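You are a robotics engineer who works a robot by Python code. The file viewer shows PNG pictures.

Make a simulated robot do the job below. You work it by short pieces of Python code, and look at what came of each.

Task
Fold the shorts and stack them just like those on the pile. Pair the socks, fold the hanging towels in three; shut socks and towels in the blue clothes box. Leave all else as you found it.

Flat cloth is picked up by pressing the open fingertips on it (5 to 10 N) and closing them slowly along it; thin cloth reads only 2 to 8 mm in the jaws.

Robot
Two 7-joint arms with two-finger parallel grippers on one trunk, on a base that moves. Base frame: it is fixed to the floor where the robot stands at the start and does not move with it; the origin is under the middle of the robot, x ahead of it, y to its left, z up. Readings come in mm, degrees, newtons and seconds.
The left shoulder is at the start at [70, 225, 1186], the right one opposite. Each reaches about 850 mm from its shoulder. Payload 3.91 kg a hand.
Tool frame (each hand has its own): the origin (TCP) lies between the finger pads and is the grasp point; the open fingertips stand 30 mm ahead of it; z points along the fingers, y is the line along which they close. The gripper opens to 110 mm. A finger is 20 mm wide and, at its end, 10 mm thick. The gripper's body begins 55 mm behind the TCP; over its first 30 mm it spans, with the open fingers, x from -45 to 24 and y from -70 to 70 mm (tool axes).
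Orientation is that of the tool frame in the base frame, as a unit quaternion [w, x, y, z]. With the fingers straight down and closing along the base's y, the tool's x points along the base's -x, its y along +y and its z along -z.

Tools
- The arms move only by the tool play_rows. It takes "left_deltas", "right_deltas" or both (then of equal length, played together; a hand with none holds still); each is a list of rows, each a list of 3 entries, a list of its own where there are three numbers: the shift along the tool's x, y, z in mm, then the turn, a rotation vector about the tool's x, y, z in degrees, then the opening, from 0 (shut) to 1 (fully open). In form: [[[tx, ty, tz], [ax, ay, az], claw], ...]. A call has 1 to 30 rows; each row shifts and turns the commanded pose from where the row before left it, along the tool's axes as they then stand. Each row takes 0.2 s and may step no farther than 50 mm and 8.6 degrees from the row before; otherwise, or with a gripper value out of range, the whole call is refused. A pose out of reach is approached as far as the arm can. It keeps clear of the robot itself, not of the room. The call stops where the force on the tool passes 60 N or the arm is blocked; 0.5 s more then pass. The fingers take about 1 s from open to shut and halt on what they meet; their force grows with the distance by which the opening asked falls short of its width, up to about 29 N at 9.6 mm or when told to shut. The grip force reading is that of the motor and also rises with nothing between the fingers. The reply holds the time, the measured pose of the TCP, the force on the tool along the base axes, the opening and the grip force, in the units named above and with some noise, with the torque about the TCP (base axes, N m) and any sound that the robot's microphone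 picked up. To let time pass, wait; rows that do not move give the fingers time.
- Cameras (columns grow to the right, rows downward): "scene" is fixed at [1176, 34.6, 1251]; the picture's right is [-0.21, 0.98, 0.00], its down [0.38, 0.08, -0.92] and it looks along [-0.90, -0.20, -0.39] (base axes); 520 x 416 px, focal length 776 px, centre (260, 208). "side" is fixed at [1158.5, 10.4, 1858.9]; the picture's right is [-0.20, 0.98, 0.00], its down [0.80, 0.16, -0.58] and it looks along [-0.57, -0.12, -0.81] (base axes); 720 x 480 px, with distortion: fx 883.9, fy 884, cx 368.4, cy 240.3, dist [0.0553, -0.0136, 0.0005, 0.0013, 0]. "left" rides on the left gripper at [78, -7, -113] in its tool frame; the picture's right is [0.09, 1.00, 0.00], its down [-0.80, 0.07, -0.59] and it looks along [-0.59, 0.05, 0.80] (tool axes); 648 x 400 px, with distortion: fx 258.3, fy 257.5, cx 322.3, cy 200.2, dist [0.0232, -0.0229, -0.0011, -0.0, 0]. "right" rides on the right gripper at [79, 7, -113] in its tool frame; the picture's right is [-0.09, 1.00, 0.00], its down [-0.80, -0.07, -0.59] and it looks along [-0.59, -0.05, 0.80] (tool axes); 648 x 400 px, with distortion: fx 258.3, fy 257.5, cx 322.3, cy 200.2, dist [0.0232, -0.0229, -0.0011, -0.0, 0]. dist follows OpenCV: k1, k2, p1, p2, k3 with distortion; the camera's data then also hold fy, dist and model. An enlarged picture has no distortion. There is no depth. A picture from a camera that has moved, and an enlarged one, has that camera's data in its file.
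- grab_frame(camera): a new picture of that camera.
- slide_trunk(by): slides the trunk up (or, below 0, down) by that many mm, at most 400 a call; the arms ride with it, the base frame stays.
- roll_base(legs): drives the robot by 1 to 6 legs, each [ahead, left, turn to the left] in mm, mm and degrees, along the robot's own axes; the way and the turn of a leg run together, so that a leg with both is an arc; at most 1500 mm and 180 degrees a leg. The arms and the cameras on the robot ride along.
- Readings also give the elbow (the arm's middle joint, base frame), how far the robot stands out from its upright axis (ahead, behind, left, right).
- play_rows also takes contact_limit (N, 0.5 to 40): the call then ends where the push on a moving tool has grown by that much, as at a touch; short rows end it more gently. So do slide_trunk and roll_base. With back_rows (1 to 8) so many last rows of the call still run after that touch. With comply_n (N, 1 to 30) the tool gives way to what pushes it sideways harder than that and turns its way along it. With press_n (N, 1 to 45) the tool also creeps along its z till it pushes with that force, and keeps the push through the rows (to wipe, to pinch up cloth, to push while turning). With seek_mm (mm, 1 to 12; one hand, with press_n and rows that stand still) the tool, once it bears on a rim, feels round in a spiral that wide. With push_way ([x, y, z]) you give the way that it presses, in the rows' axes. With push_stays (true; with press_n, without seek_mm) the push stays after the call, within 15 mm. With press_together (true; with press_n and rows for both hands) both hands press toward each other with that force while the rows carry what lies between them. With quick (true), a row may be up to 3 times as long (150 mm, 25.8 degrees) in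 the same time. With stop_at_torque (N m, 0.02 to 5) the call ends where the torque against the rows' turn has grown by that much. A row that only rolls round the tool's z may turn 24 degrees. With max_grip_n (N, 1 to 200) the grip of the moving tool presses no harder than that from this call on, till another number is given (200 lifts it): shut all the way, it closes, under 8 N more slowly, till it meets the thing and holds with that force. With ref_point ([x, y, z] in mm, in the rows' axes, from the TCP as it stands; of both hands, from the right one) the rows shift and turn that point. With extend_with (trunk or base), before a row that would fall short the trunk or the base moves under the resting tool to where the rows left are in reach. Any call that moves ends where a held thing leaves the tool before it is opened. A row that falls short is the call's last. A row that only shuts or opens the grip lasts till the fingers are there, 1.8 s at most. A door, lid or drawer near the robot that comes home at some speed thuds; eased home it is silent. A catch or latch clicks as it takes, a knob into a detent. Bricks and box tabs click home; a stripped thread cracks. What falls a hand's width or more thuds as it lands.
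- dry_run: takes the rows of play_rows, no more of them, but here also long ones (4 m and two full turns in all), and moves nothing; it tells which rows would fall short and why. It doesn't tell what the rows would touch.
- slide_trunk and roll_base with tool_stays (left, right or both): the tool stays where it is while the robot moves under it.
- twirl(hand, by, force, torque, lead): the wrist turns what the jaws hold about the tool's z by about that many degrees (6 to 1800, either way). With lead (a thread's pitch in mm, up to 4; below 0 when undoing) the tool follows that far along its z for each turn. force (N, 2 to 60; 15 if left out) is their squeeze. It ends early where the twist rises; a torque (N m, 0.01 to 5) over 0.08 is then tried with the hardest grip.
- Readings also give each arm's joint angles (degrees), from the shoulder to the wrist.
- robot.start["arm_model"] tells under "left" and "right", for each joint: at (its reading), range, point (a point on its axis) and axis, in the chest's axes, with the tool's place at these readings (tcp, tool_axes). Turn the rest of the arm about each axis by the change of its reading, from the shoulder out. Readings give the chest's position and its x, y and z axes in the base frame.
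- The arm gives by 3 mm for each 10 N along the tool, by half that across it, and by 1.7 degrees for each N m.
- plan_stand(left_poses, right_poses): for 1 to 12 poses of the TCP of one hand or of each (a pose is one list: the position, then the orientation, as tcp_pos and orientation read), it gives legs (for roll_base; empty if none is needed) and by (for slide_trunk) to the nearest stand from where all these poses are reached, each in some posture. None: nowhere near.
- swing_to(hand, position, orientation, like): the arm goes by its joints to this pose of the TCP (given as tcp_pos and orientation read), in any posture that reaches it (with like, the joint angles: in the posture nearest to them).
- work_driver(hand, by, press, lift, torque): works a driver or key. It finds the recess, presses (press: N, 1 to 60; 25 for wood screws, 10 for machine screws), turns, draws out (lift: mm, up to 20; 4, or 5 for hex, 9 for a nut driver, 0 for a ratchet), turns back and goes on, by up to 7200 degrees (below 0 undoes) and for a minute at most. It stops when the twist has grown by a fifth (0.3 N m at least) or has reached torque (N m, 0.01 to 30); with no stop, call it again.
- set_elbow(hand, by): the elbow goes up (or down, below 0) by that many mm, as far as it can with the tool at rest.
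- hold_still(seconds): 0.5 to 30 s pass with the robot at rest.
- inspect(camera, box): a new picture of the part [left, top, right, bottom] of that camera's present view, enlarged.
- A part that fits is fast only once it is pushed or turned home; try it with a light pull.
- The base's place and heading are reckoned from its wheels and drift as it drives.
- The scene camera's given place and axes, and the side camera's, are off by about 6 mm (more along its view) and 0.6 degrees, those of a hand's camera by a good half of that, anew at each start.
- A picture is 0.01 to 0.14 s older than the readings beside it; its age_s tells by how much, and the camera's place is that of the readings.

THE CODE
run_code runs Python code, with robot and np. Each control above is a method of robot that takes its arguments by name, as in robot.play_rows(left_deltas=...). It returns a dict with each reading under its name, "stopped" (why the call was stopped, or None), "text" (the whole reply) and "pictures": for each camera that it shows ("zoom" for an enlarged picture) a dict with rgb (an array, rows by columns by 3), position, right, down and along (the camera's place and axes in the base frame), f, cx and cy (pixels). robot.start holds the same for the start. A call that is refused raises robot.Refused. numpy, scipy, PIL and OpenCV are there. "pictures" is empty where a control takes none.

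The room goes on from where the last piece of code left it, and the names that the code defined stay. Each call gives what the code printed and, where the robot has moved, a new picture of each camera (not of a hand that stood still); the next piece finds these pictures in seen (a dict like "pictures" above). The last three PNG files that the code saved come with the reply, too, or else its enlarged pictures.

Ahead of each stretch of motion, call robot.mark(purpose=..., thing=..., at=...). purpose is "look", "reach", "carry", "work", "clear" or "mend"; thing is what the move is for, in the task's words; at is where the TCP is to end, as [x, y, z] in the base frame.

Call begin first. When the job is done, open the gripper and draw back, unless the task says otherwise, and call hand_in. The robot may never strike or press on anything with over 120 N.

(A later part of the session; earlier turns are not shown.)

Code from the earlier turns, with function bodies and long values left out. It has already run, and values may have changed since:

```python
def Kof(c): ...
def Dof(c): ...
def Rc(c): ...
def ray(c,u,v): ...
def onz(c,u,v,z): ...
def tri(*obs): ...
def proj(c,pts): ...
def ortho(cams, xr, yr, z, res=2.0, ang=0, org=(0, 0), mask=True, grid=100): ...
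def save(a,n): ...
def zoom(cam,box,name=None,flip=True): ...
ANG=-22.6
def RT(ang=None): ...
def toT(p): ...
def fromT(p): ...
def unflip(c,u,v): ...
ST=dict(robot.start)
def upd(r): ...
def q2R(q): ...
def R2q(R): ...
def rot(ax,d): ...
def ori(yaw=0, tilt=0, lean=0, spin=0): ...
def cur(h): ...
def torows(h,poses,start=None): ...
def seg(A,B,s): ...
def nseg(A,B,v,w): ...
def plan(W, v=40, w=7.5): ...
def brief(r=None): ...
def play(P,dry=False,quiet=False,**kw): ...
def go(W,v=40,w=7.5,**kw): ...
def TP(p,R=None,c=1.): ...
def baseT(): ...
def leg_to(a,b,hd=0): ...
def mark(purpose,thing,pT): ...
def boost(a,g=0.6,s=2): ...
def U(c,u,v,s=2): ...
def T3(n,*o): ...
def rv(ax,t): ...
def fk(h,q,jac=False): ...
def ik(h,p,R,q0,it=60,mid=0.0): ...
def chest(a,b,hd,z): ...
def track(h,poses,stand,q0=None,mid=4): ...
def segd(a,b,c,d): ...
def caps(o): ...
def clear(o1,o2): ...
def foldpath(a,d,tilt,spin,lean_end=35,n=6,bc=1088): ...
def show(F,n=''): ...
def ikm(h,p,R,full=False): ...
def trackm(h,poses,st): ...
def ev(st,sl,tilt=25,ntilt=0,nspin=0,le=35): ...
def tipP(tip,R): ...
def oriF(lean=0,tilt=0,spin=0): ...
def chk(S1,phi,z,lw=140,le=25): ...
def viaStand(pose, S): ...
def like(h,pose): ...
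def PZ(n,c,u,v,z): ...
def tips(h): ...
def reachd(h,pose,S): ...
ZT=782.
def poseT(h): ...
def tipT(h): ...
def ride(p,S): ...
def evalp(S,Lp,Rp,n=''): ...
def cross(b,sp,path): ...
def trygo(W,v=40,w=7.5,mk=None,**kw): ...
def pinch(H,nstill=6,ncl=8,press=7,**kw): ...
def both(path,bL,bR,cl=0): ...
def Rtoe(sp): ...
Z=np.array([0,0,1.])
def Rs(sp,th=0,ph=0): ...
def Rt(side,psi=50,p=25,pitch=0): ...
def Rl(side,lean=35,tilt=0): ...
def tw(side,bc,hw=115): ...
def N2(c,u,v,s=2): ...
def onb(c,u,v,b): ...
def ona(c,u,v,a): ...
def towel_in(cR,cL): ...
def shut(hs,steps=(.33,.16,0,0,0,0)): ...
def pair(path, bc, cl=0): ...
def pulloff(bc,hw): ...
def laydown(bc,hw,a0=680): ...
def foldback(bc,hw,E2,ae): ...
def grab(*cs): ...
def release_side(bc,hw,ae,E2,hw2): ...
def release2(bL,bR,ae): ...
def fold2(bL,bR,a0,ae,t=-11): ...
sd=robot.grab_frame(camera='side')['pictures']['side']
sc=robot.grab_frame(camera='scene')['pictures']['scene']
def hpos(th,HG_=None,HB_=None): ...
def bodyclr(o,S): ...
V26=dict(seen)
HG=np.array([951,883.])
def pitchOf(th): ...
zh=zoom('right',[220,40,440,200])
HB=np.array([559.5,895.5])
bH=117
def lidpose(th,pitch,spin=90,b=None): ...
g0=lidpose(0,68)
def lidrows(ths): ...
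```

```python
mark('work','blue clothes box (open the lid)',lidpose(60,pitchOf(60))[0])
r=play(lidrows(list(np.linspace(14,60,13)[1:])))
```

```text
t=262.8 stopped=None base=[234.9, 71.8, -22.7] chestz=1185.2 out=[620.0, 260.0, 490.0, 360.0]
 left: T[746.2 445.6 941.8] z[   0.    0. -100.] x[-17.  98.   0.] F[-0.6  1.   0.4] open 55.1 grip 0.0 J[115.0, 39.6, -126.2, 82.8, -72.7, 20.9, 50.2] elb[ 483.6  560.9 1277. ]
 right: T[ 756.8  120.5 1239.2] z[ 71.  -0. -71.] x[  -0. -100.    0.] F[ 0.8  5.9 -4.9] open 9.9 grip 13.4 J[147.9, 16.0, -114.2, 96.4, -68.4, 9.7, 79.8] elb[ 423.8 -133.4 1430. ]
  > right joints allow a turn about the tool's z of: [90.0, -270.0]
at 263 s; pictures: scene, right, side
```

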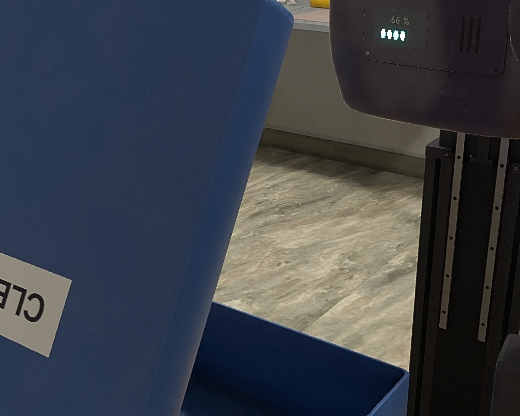

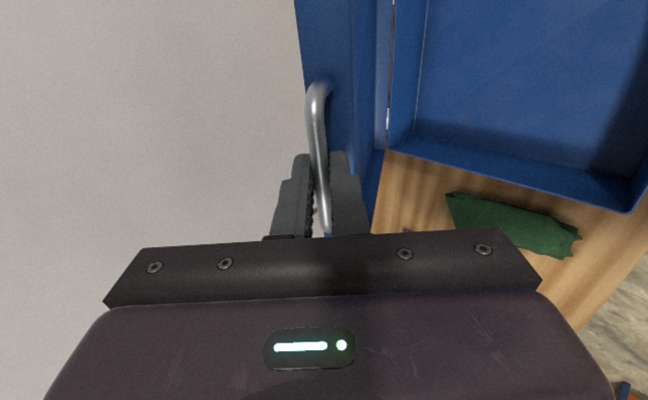

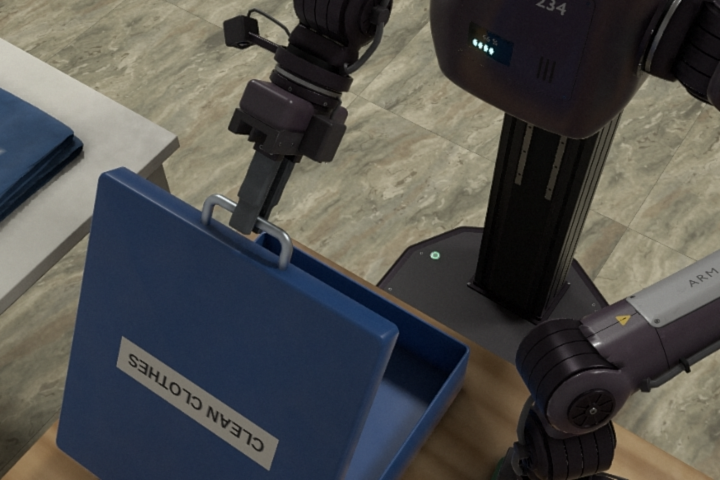

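```python
r=upd(robot.roll_base(legs=[[65,0,0]],tool_stays='right'));brief(r);print(baseT())
p,R=poseT('right');d=p-lidpose(60,pitchOf(60))[0];print(d)
bH=118
mark('work','blue clothes box (open the lid)',lidpose(88,pitchOf(88))[0])
if abs(np.array(ST['right_wrist_force'])).max()<12: r=play(lidrows(list(np.linspace(60,88,9)[1:])))
```

```text
t=264.6 stopped=None base=[295.9, 48.1, -22.4] chestz=1184.7 out=[620.0, 260.0, 490.0, 370.0]
 left: T[812.2 445.6 941.8] z[  -0.    0. -100.] x[-17.  98.   0.] F[ 0.1  0.4 -0.7] open 55.1 grip 0.1 J[115.0, 39.6, -126.2, 82.9, -72.7, 20.9, 50.2] elb[ 548.6  560.9 1276. ]
 right: T[ 758.3  120.3 1239.5] z[ 71.  -0. -71.] x[  -0. -100.    0.] F[ 3.7  5.7 -5.6] open 9.9 grip 12.9 J[152.9, 19.7, -109.1, 108.5, -72.8, 11.5, 87.9] elb[ 464.7 -151.  1439. ]
(array([254.7, 158.1]), 0.20000000000000284)
[ 2.1 -0.9  1.3]
t=266.5 stopped=None base=[295.7, 48.2, -22.4] chestz=1185.0 out=[720.0, 260.0, 490.0, 320.0]
 left: T[812.3 445.  942.3] z[   0.    0. -100.] x[-17.  98.   0.] F[-1.1 -0.   0.5] open 55.1 grip 0.0 J[115.1, 39.7, -126.2, 82.9, -72.7, 20.9, 50.2] elb[ 548.2  561.8 1277. ]
 right: T[ 938.9  123.9 1282.7] z[ 82.  -1. -57.] x[  -1. -100.    0.] F[ 0.2 -0.7 -2.6] open 9.9 grip 13.1 J[141.4, 7.0, -121.0, 72.6, -58.9, 4.8, 68.2] elb[ 521.6  -87.3 1413. ]
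  > right joints allow a turn about the tool's z of: [120.0, -260.0]
at 267 s; pictures: scene, right, left, side
```

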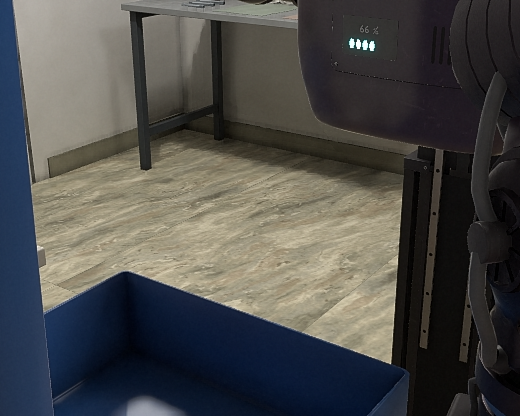

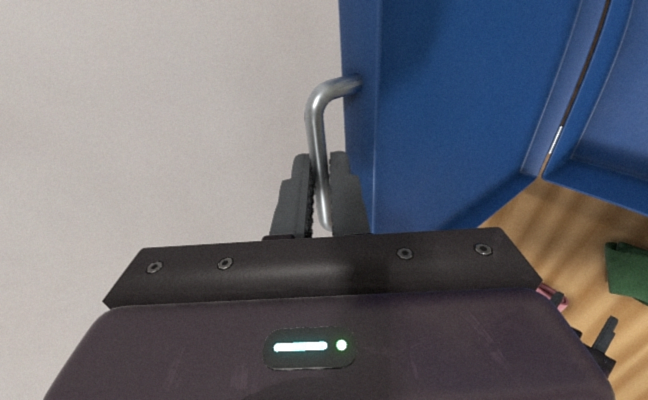

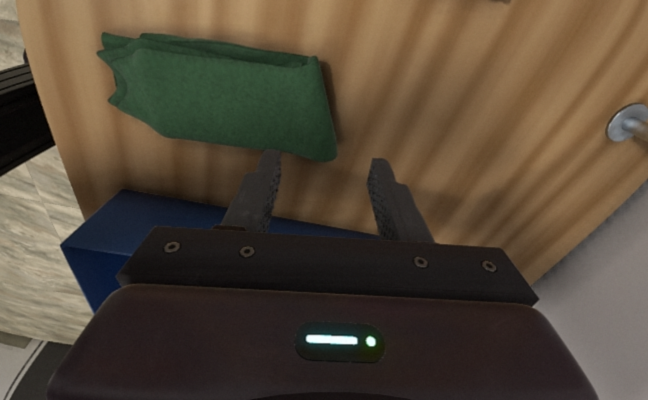

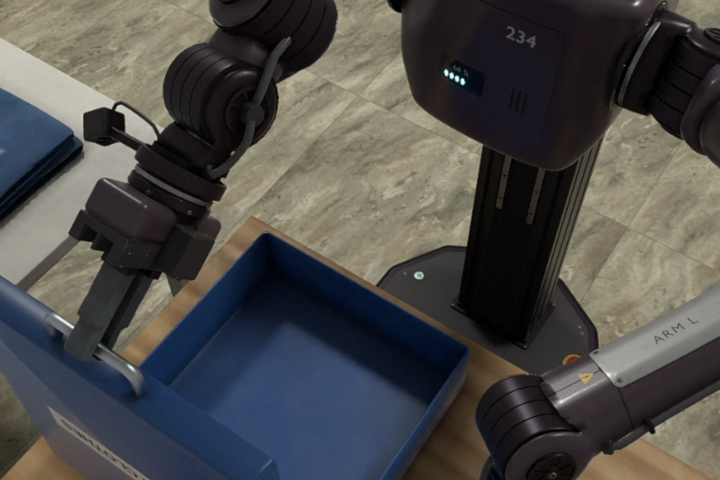

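```python
def pitchOf(th): return 68+(28-68)*min(th,100)/105
P=lidrows(list(np.arange(89,113,1.)))
r=play(P,dry=True)
mark('work','blue clothes box (ease the lid to its stop)',lidpose(105,30)[0])
if 'every row' in r['text']:
    r=play(P,contact_limit=5)
    def lidang():
        p,R=poseT('right');q=(p+R[:,2]*14)[[0,2]]-HG;d=HB-HG;return np.degrees(np.arctan2(d[1],d[0])-np.arctan2(q[1],q[0])),np.linalg.norm(q)
    print(lidang())
```

```text
24 rows: every row is in reach
t=269.8 stopped=stopped in row 7 (right hand): the force on the tool changed by as much as was asked; the commanded pose now lies on the row's line, as far along as the tool got base=[295.7, 48.3, -22.4] chestz=1184.6 out=[750.0, 260.0, 480.0, 320.0]
 left: T[811.6 444.7 942.4] z[   0.    0. -100.] x[-17.  98.   0.] F[-0.7  0.1  0.6] open 55.1 grip 0.0 J[115.1, 39.8, -126.2, 83.1, -72.7, 20.8, 50.2] elb[ 548.2  561.8 1276. ]
 right: T[ 975.8  124.8 1280.3] z[ 84.  -1. -54.] x[  -1. -100.    0.] F[ 1.1 -2.2 -5.1] open 9.9 grip 12.6 J[118.4, 9.1, -86.0, 57.4, -72.8, -23.9, 43.9] elb[ 588.7  -95.1 1328. ]
  > right joints allow a turn about the tool's z of: [300.0, -250.0]
  > stopped in row 7 (right hand): the force on the tool changed by as much as was asked; the commanded pose now lies on the row's line, as far along as the tool got
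(np.float64(93.5357029230069), np.float64(391.5144983739866))
at 270 s; pictures: scene, right, side
```

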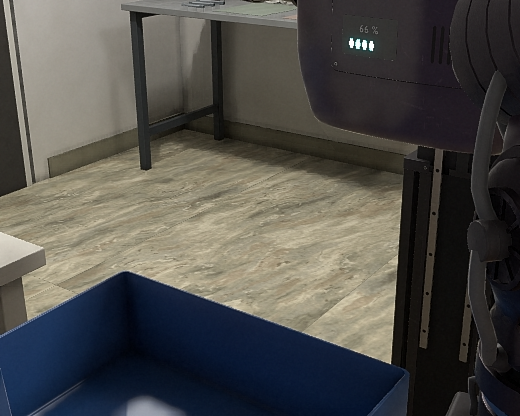

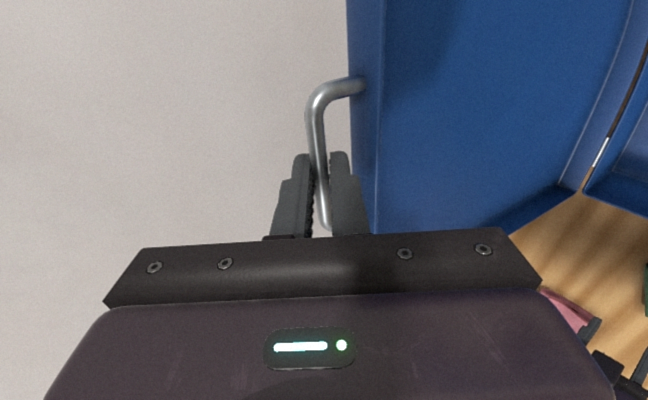

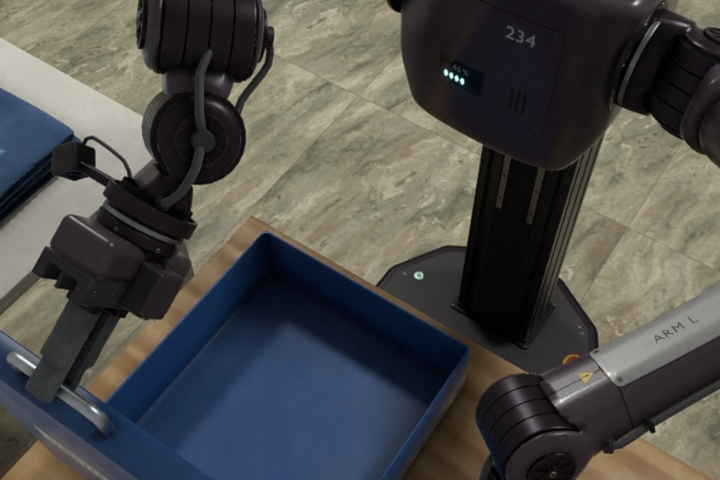

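```python
P=lidrows(list(np.arange(94.5,113,1.)))
r=play(P,contact_limit=8);print(lidang())
```

```text
t=273.2 stopped=stopped in row 11 (right hand): the force on the tool changed by as much as was asked; the commanded pose now lies on the row's line, as far along as the tool got base=[295.7, 48.2, -22.4] chestz=1184.6 out=[810.0, 260.0, 490.0, 280.0]
 left: T[811.7 445.  942.1] z[   0.    0. -100.] x[-17.  98.   0.] F[-0.5  0.1 -0.4] open 55.1 grip 0.1 J[115.1, 39.7, -126.2, 83.0, -72.7, 20.9, 50.2] elb[ 548.2  561.8 1276. ]
 right: T[1033.7  131.3 1270. ] z[ 87.   1. -50.] x[   2. -100.   -0.] F[-0.3 -0.4 -3.3] open 9.9 grip 13.1 J[115.1, 2.5, -89.0, 41.4, -61.2, -21.3, 32.6] elb[ 598.3  -60.7 1313. ]
  > right joints allow a turn about the tool's z of: [280.0, -240.0]
  > stopped in row 11 (right hand): the force on the tool changed by as much as was asked; the commanded pose now lies on the row's line, as far along as the tool got
(np.float64(102.18574361045386), np.float64(391.71105020890025))
at 273 s; pictures: scene, right, side
```

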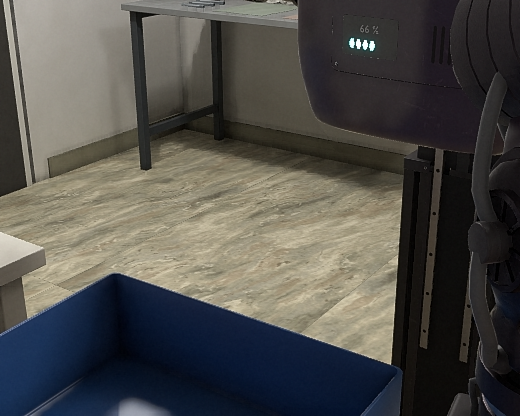

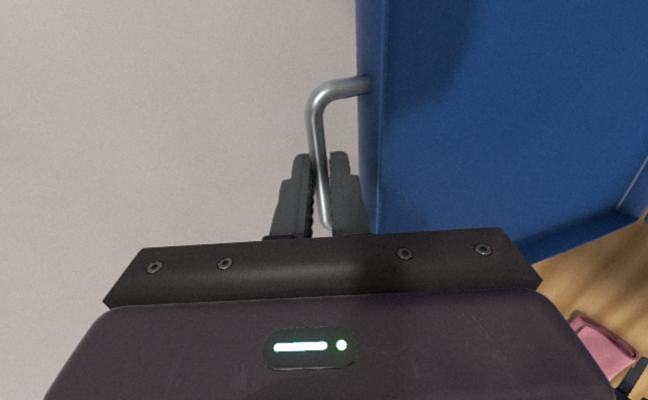

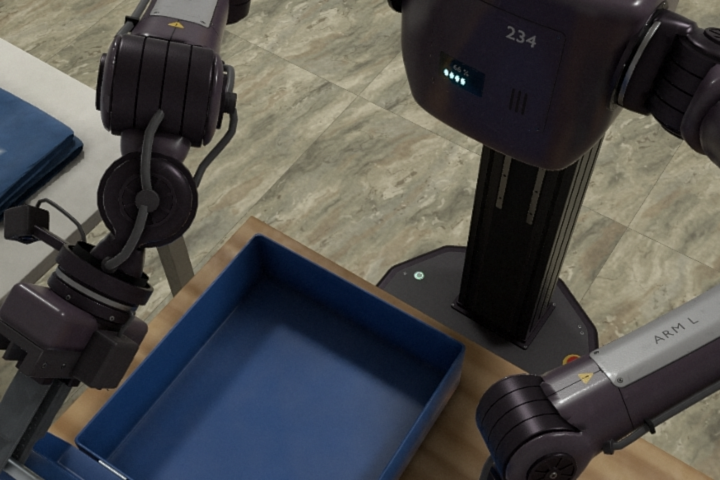

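```python
V28=dict(seen)
a0=T3('FR before',(sd,268,233),(sc,125,272));a1=T3('FR now',(sd,258,236),(sc,115,274))
b0=T3('FL before',(sd,468,347),(sc,408,370));b1=T3('FL now',(sd,464,346),(sc,402,367));print(a1-a0,b1-b0)
r=upd(robot.hold_still(seconds=.5));print(toT(ST['right_wrist_force']),ST['right_wrist_torque'])
save(boost(zoom('side',[0,330,240,480])['rgb'],.7,s=1),'z1.png')
g=grab('left');save(boost(g['left']['rgb'],.7),'z2.png')
```

```text
FR before [542.3 -68.8 860.8] [2.1 2.1]
FR now [552.7 -76.2 860.4] [3.8 3.8]
FL before [540.8 259.  863.8] [7. 7.]
FL now [544.  254.7 866.9] [7. 7.]
[10.4 -7.3 -0.4] [ 3.2 -4.3  3.1]
[-1.5 -0.4 -4.9] [-0.09, 0.29, 0.2]
at 274 s; pictures: scene, side, z1.png, z2.png
```

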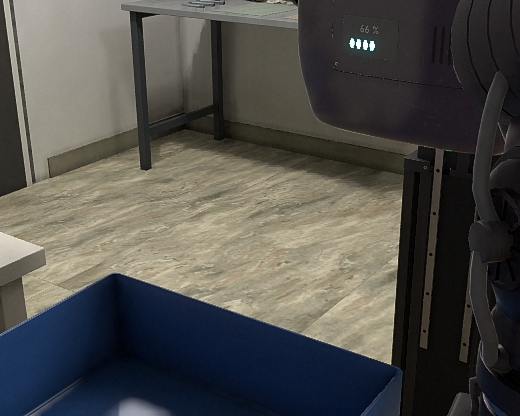

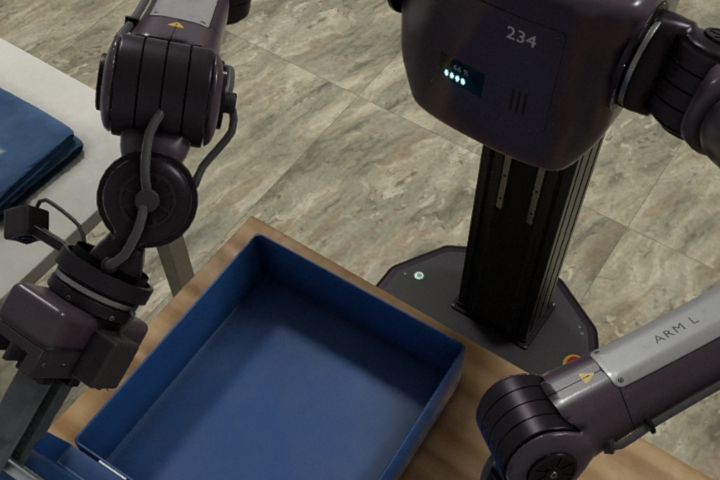

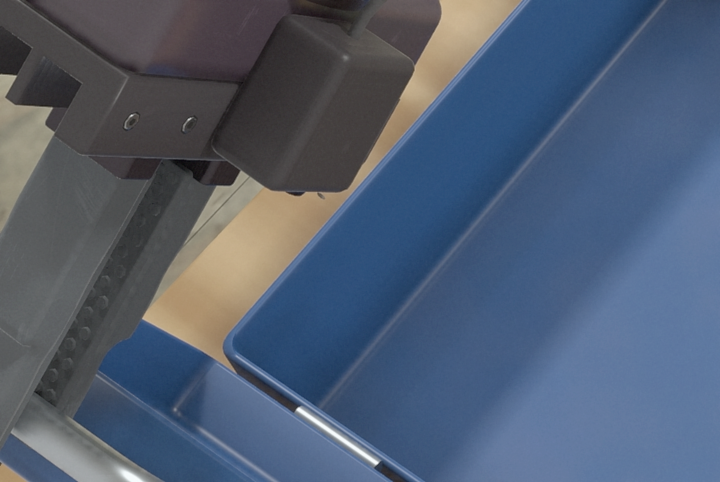

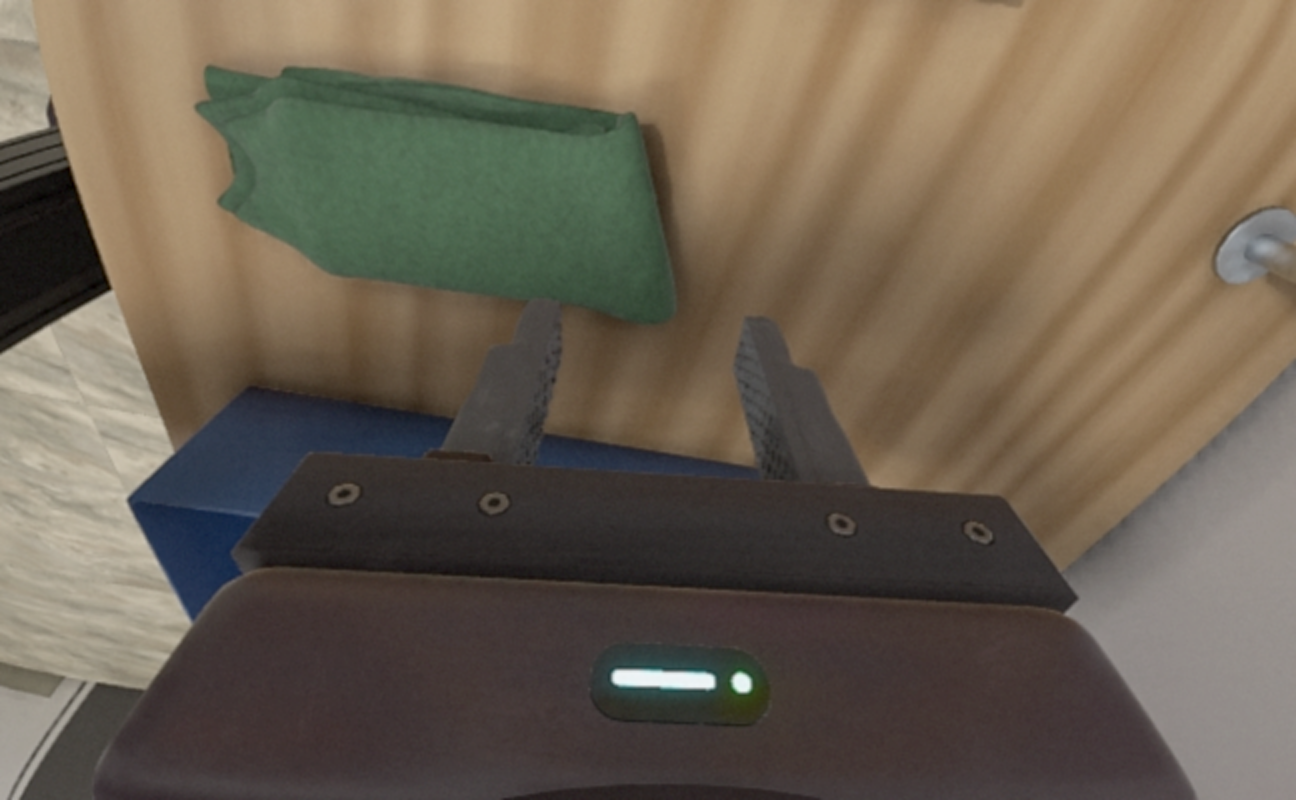

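```python
p,R=cur('right');back=fromT([-3,0,.5])
mark('clear','blue clothes box (let go of the handle)',toT(p+back))
r=play({'right':[(p+back,R,0),(p+back,R,.17),(p+back,R,.22),(p+back,R,.22),(p+back,R,.22)]},max_grip_n=200)
V29=grab('right','side','scene');save(boost(zoom('right',[240,50,420,240])['rgb'],.8),'z1.png')
```

```text
t=276.1 stopped=None base=[295.7, 48.2, -22.4] chestz=1184.6 out=[810.0, 260.0, 490.0, 290.0]
 left: T[811.6 445.1 942.3] z[   0.    0. -100.] x[-17.  98.   0.] F[ 0.5  0.2 -0.8] open 55.1 grip 0.0 J[115.1, 39.7, -126.2, 83.0, -72.7, 20.9, 50.2] elb[ 548.2  561.8 1276. ]
 right: T[1029.5  130.  1272.2] z[ 87.   1. -49.] x[   1. -100.   -1.] F[ 2.1  2.6 -2.5] open 23.8 grip 0.1 J[115.3, 3.9, -88.7, 44.0, -61.6, -22.2, 33.7] elb[ 597.8  -67.4 1314. ]
  > right joints allow a turn about the tool's z of: [280.0, -250.0]
at 276 s; pictures: scene, right, side, z1.png
```

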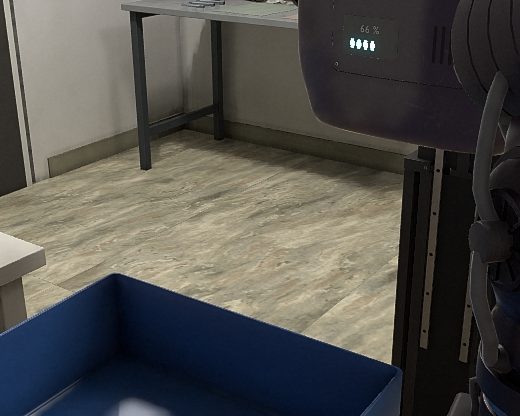

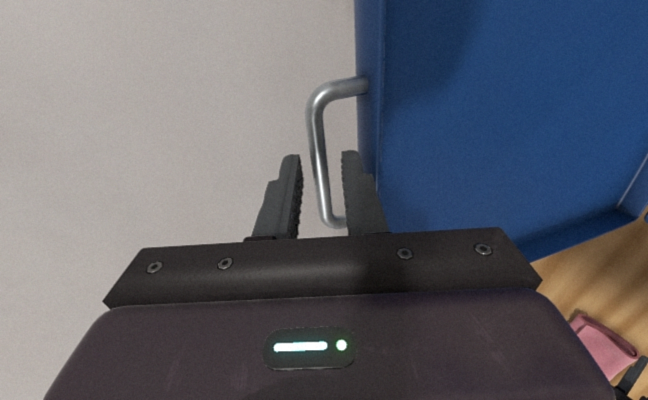

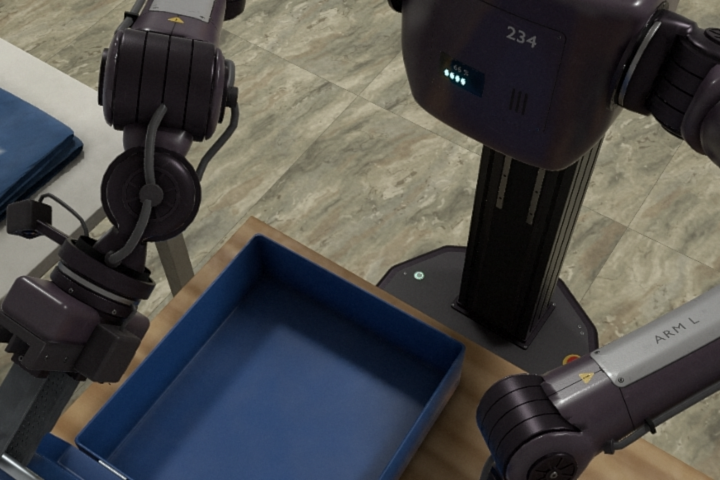

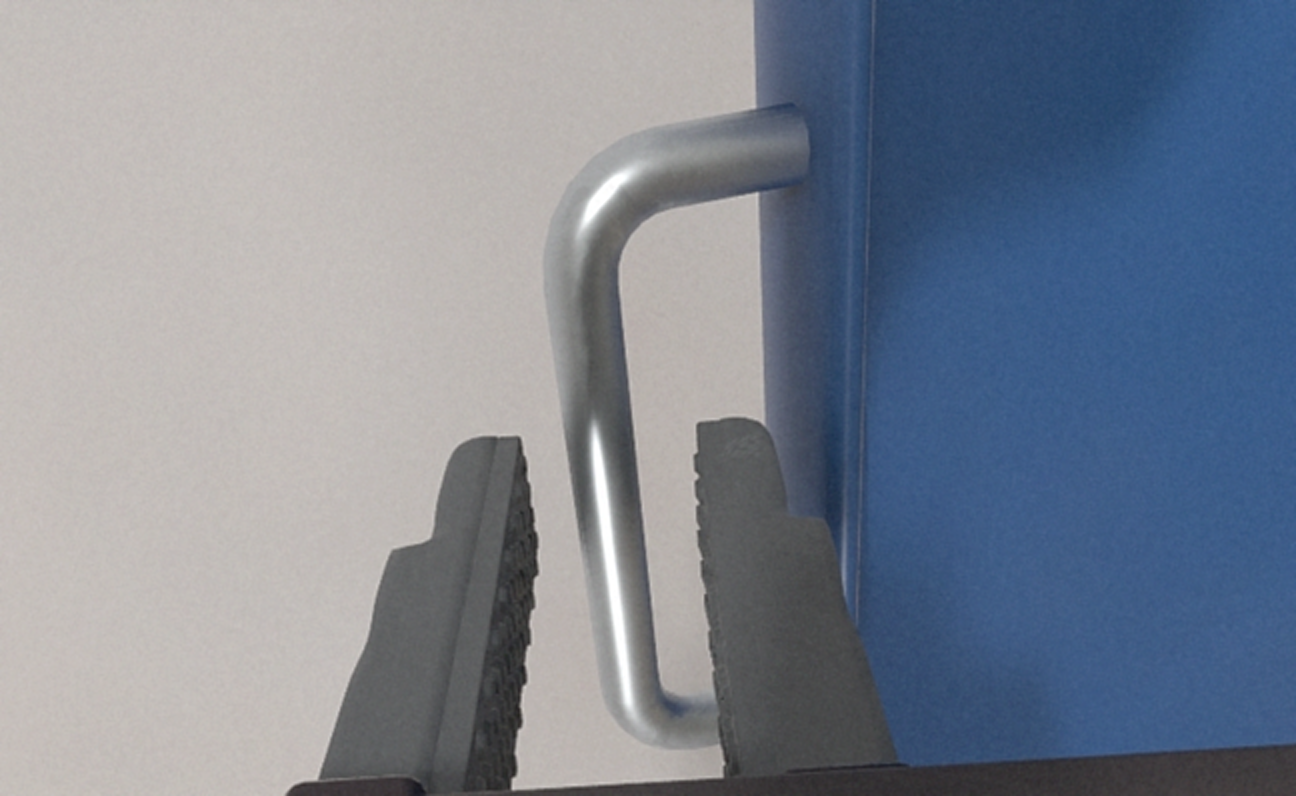

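```python
lidOpenPose=poseT('right');zhOpen=V29['right']
g=grab('left');save(ortho([g['left']],(580,900),(330,530),796,.4,ang=ANG,grid=50),'o.png')
f1=PZ('fold near-left',g['left'],317,58,796);f2=PZ('fold right',g['left'],335,158,796);PZ('toe',g['left'],103,36,790);PZ('toe',g['left'],110,101,793)
```

```text
fold near-left [796.6 485.6 796. ]
fold right [840.  395.7 796. ]
toe [612.4 454.1 790. ]
toe [609.7 396.9 793. ]
at 276 s; pictures: o.png
```

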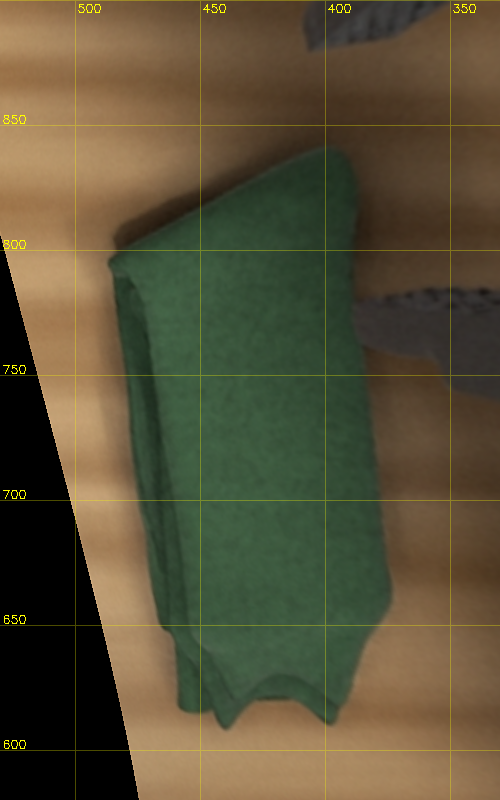

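```python
p,R=poseT('right');n=np.array([.9,.43,0]);fc=np.array([821,437,ZT])
gS=fc-n*(22-4)
W={'right':[TP(p-R[:,2]*25,R,.22),TP(p-R[:,2]*90,R,.3),TP(*tipP([830,-40,1190],oriF(0,28,90)),.45),TP(*tipP([770,-150,1060],oriF(8,10,90)),.5)],
   'left':[TP(*tipP([812,444,ZT+125],oriF(0,0,-79)),.48),TP(*tipP([810,440,ZT+110],oriF(0,0,-75)),.45),TP(*tipP(gS+Z*60,oriF(0,0,-67)),.4),TP(*tipP(gS+Z*24,oriF(0,0,-64)),.4)]}
r=trygo(W,v=[10,25,38,36],mk=('reach','socks (folded end)','left'))
V30=grab();save(boost(V30['right']['rgb'],.7),'z1.png')
```

```text
18 rows: every row is in reach
t=280.8 stopped=None base=[295.7, 48.2, -22.4] chestz=1184.4 out=[610.0, 260.0, 480.0, 540.0]
 left: T[804.7 428.8 836.7] z[   0.    0. -100.] x[-43.  90.   0.] F[ 0.5 -0.6 -0.2] open 45.2 grip 0.0 J[101.0, 38.3, -124.5, 80.7, -63.7, 12.5, 68.4] elb[ 568.3  555.  1220. ]
 right: T[ 765.  -154.4 1089.9] z[ 17.  13. -98.] x[ -0. -99. -14.] F[ 0.3  1.7 -0.9] open 54.2 grip 0.2 J[143.1, 55.5, -130.5, 99.4, -77.7, 27.8, 40.8] elb[ 447.2 -306.7 1323. ]
  > left joints allow a turn about the tool's z of: [250.0, -110.0]
  > right joints allow a turn about the tool's z of: [130.0, -210.0]
at 281 s; pictures: scene, right, left, side, z1.png
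```

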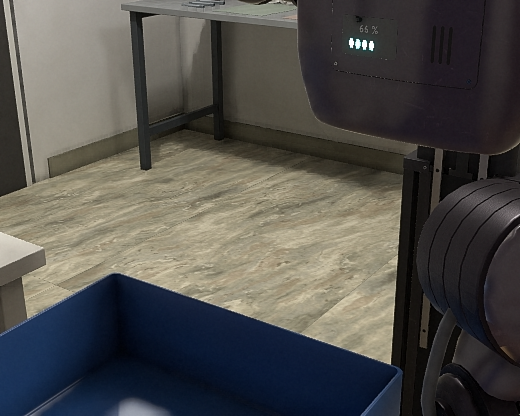

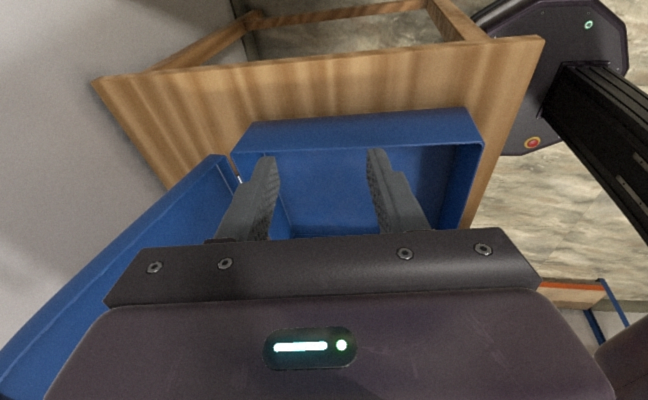

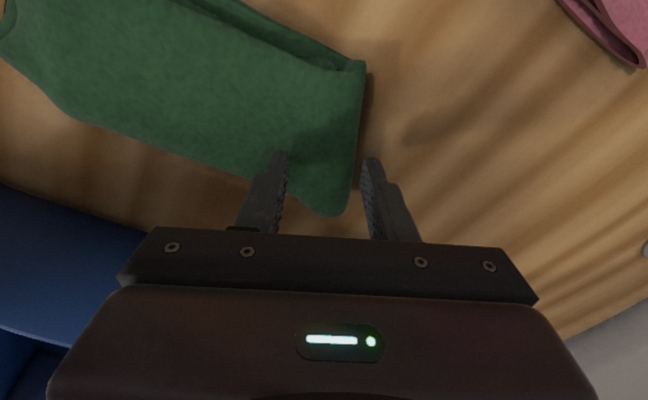

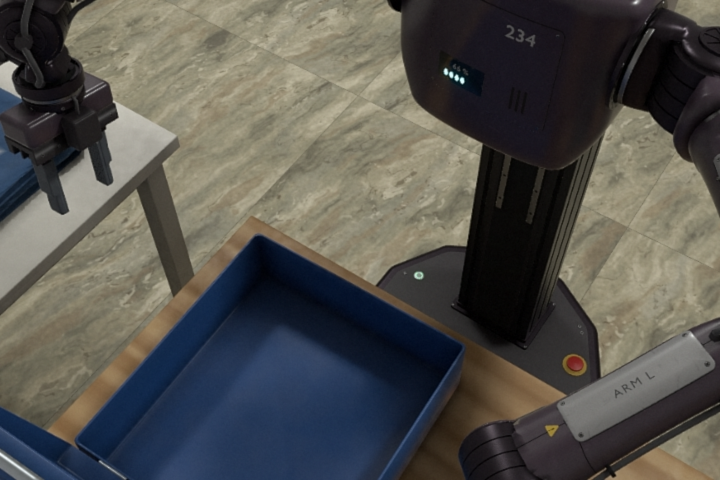

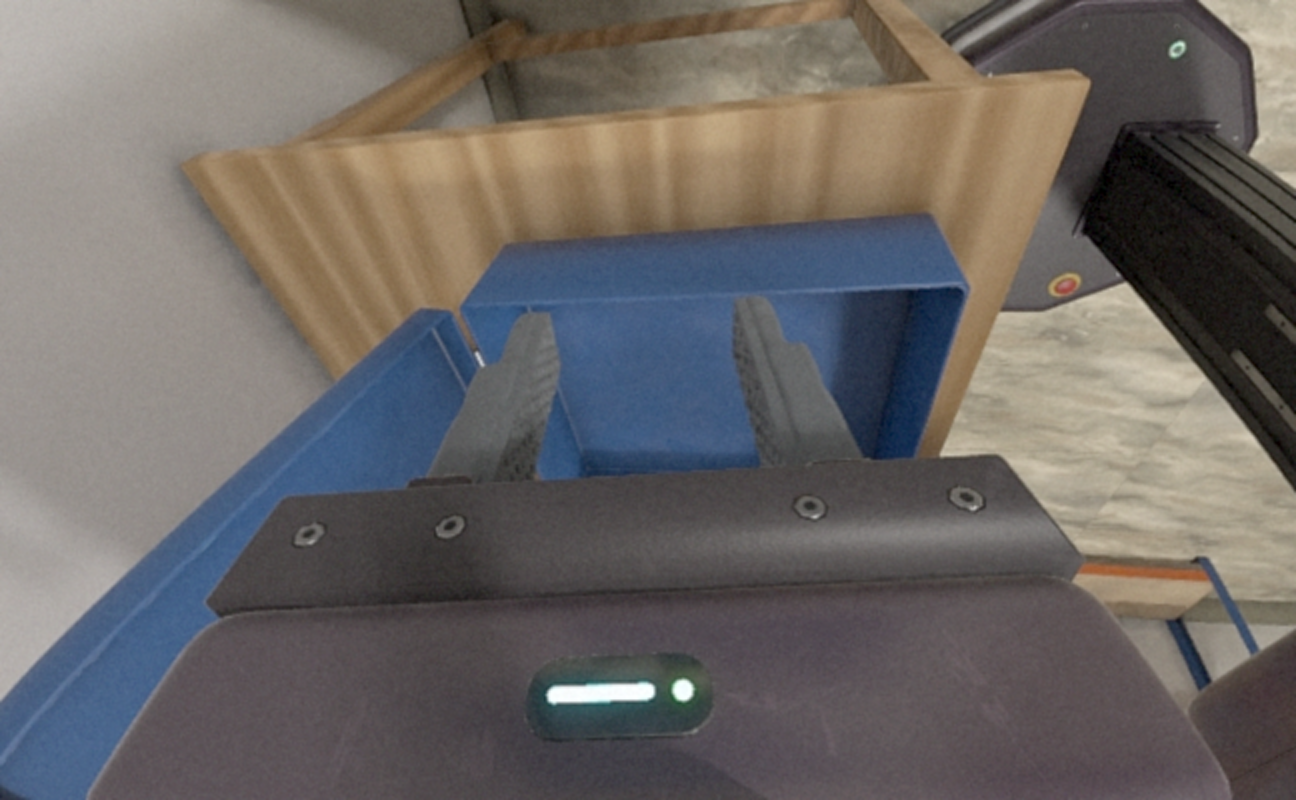

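```python
for n_,u_,v_,z_ in[('rim FR',484,144,883),('rim BR',231,152,883),('base FR',467,107,ZT),('base BR',253,122,ZT),('floor BL',290,227,786)]: PZ(n_,V30['right'],u_,v_,z_)
mark('work','socks (pinch the folded end)',gS+Z*32)
r=pinch({'left':([0,0,0],-n*14)},nstill=9,ncl=5,press=9);print(tips('left'))
save(boost(zoom('left',[220,40,420,230])['rgb'],.6),'z1.png')
ZB=786
tS=tipT('left');aS=660
carry=[TP(*tipP(tS+Z*20,Rs(-64)),0),TP(*tipP([745,425,ZT+150],Rs(-80)),0),TP(*tipP([690,390,ZT+270],Rs(-115)),0),TP(*tipP([670,290,1105],Rs(-155,4)),0),TP(*tipP([aS,120,1095],Rs(-190,8)),0),TP(*tipP([aS,40,1050],Rs(-200,12)),0)]
drape=[TP(*tipP([aS,b_,ZB+H],Rs(-200,th)),0) for b_,H,th in[(8,205,14),(12,182,14),(60,165,15),(112,128,15),(160,80,15),(188,48,14)]]
go({'left':carry+drape},dry=True)
```

```text
rim FR [605.3 -49.  883. ]
rim BR [954.7 -40.  883. ]
base FR [603.8 -49.6 782. ]
base BR [956.9 -36.4 782. ]
floor BL [947.5 256.7 786. ]
t=284.6 stopped=None base=[295.7, 48.2, -22.4] chestz=1184.5 out=[600.0, 260.0, 480.0, 540.0]
 left: T[793.8 421.5 817.1] z[   1.   -0. -100.] x[-44.  90.  -0.] F[2.7 0.8 9.1] open 7.0 grip 24.4 J[98.4, 38.9, -123.9, 82.4, -61.9, 9.9, 69.8] elb[ 568.1  558.2 1209. ]
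 right: T[ 764.8 -155.2 1089.7] z[ 17.  13. -98.] x[ -0. -99. -14.] F[ 0.5  0.7 -1.5] open 54.2 grip 0.0 J[143.0, 55.4, -130.6, 99.2, -77.6, 27.8, 40.7] elb[ 447.2 -306.7 1323. ]
  > left joints allow a turn about the tool's z of: [250.0, -110.0]
[array([790.8, 419.9, 787.1]), array([797.1, 423. , 787.1])]
35 rows: every row is in reach
at 285 s; pictures: scene, left, side, z1.png
```

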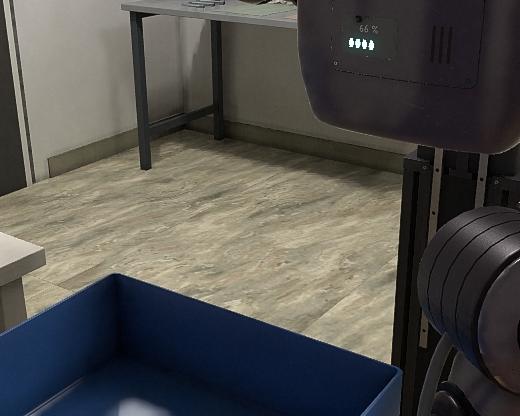

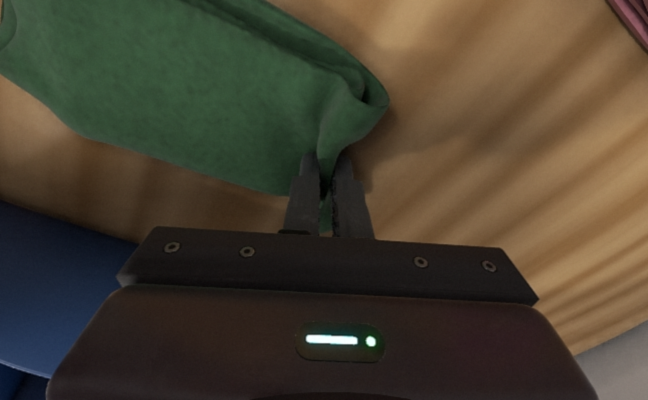

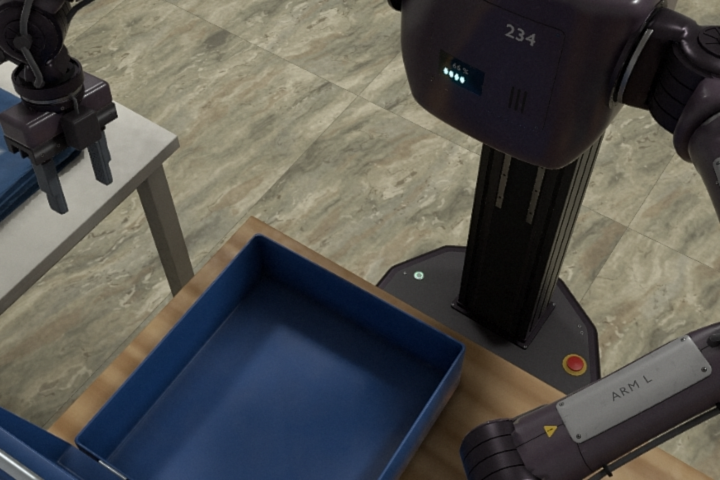

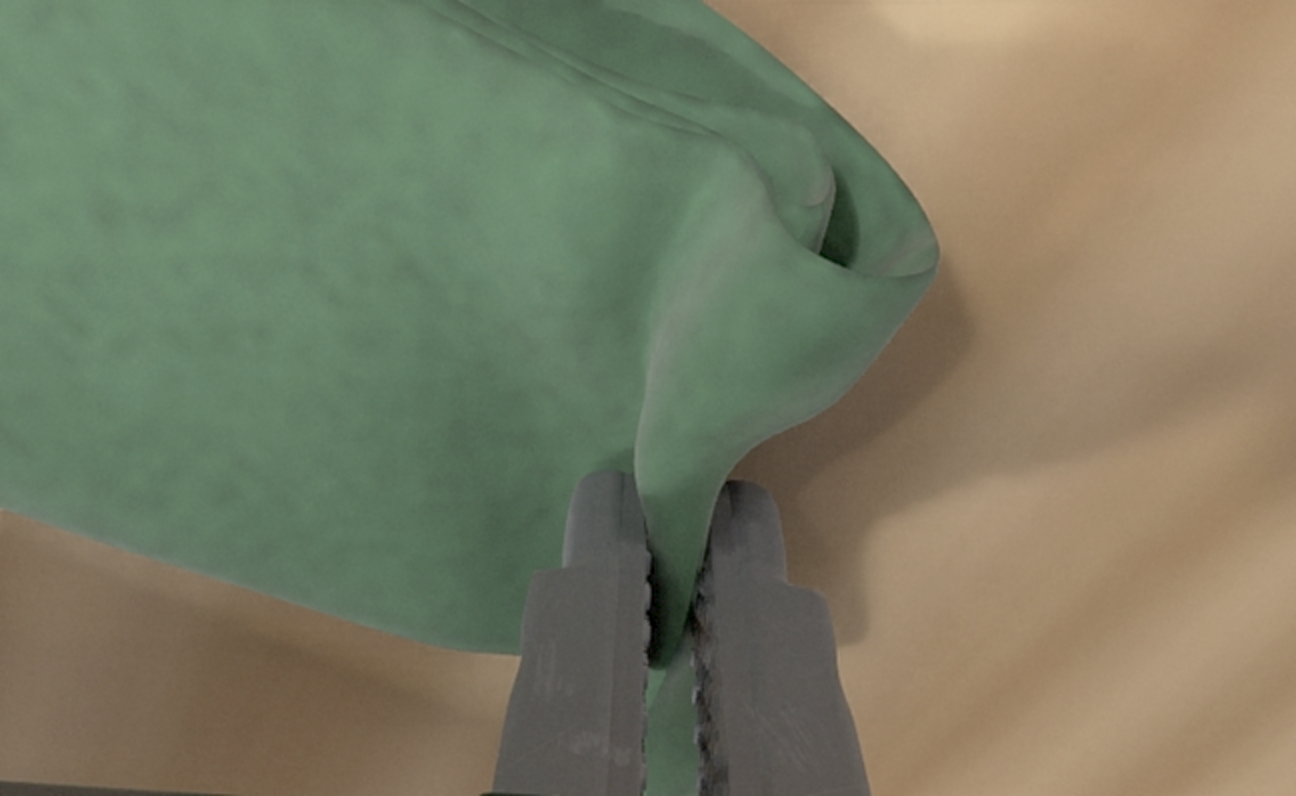

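```python
r=trygo({'left':carry[:3]},v=[10,28,32],mk=('carry','socks (into the blue box)'))
save(boost(zoom('left',[200,30,440,230])['rgb'],.6),'z1.png');save(boost(zoom('side',[440,280,700,480])['rgb'],.6,s=1),'z2.png')
```

```text
13 rows: every row is in reach
t=287.8 stopped=None base=[295.6, 48.2, -22.4] chestz=1183.7 out=[560.0, 260.0, 500.0, 540.0]
 left: T[ 689.6  389.3 1077.8] z[  -0.    1. -100.] x[42. 91.  0.] F[ 0.5 -1.3  0.2] open 7.0 grip 23.6 J[147.0, 43.7, -131.1, 113.6, -78.0, 35.8, 34.1] elb[ 460.1  578.2 1367. ]
 right: T[ 765.7 -154.5 1089.5] z[ 17.  13. -98.] x[ -0. -99. -14.] F[ 0.7  1.  -1.1] open 54.2 grip 0.0 J[142.9, 55.3, -130.6, 99.1, -77.7, 27.9, 40.6] elb[ 447.7 -305.4 1322. ]
  > left joints allow a turn about the tool's z of: [210.0, -140.0]
at 289 s; pictures: scene, left, side, z1.png, z2.png
```

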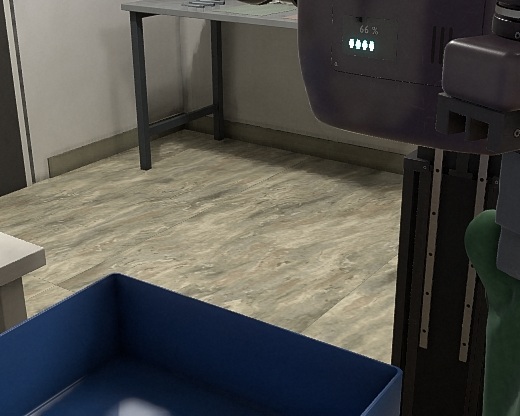

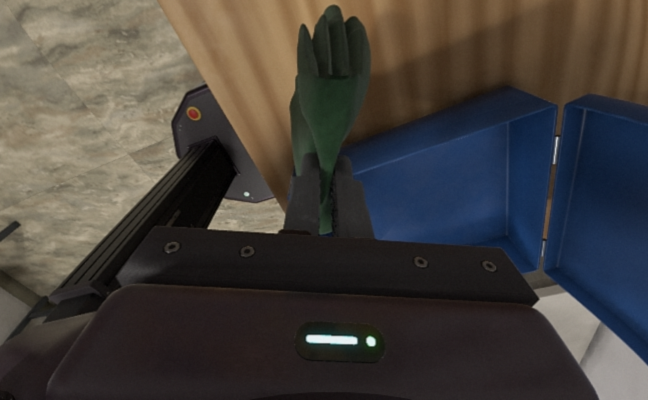

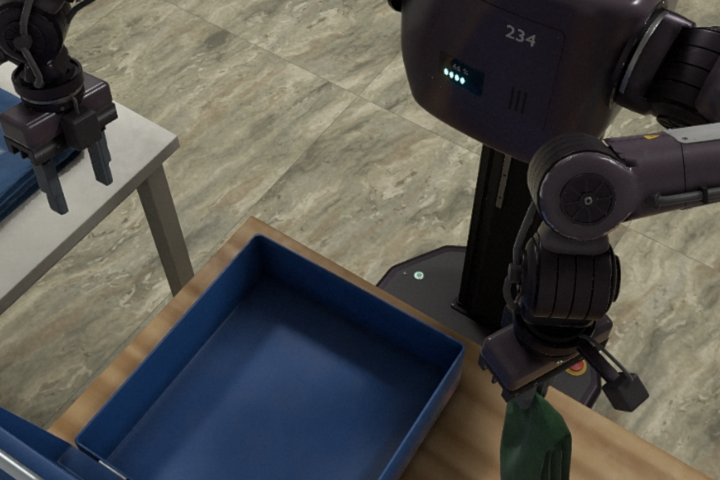

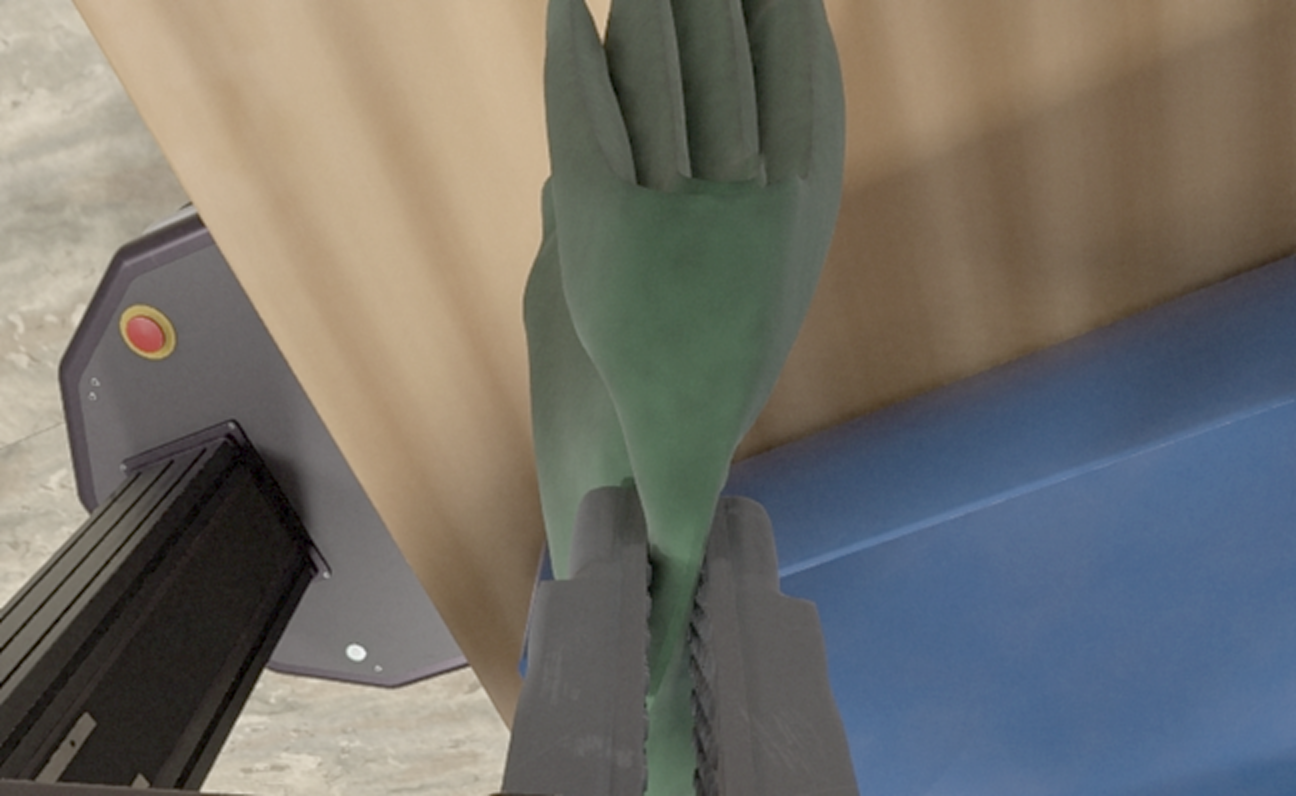

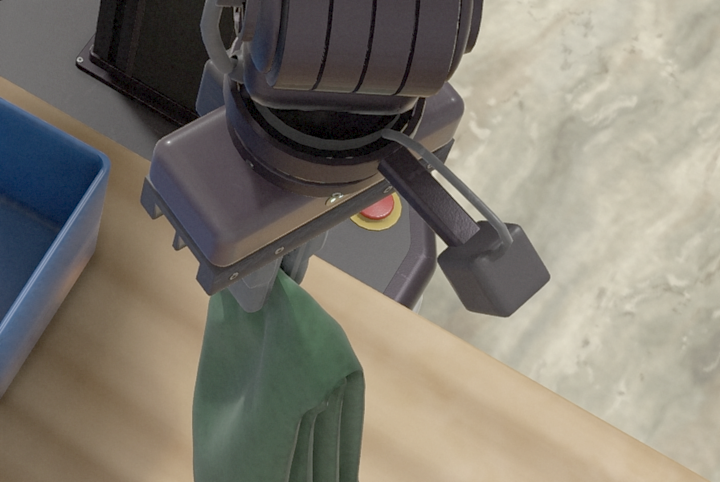

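```python
aS=657
carry2=[TP(*tipP([672,300,1105],Rs(-150,4)),0),TP(*tipP([aS,130,1098],Rs(-188,8)),0),TP(*tipP([aS,45,1050],Rs(-196,12)),0)]
drape=[TP(*tipP([aS,b_,ZB+H],Rs(-196,th)),0) for b_,H,th in[(10,208,14),(12,184,14),(60,166,15),(112,130,15)]]
r=trygo({'left':carry2+drape},v=[28,28,24,16,10,16,18],mk=('carry','socks (into the blue box)'))
save(boost(zoom('side',[160,220,470,480])['rgb'],.6),'z2.png')
```

```text
33 rows: every row is in reach
t=297.1 stopped=None base=[295.7, 48.2, -22.4] chestz=1184.5 out=[550.0, 260.0, 350.0, 540.0]
 left: T[658.1 120.3 945.1] z[ -7. -25. -97.] x[ 96. -28.  -0.] F[ 0.2 -1.3 -0.6] open 6.7 grip 24.0 J[121.8, 13.6, -122.0, 109.6, -41.6, 24.0, -6.7] elb[ 582.1  436.2 1331. ]
 right: T[ 765.1 -155.  1089.6] z[ 17.  13. -98.] x[ -0. -99. -14.] F[ 1.1  1.6 -2.1] open 54.2 grip 0.1 J[143.0, 55.4, -130.5, 99.3, -77.6, 27.8, 40.9] elb[ 447.2 -306.8 1323. ]
  > left joints allow a turn about the tool's z of: [180.0, -190.0]
at 298 s; pictures: scene, left, side, z2.png
```

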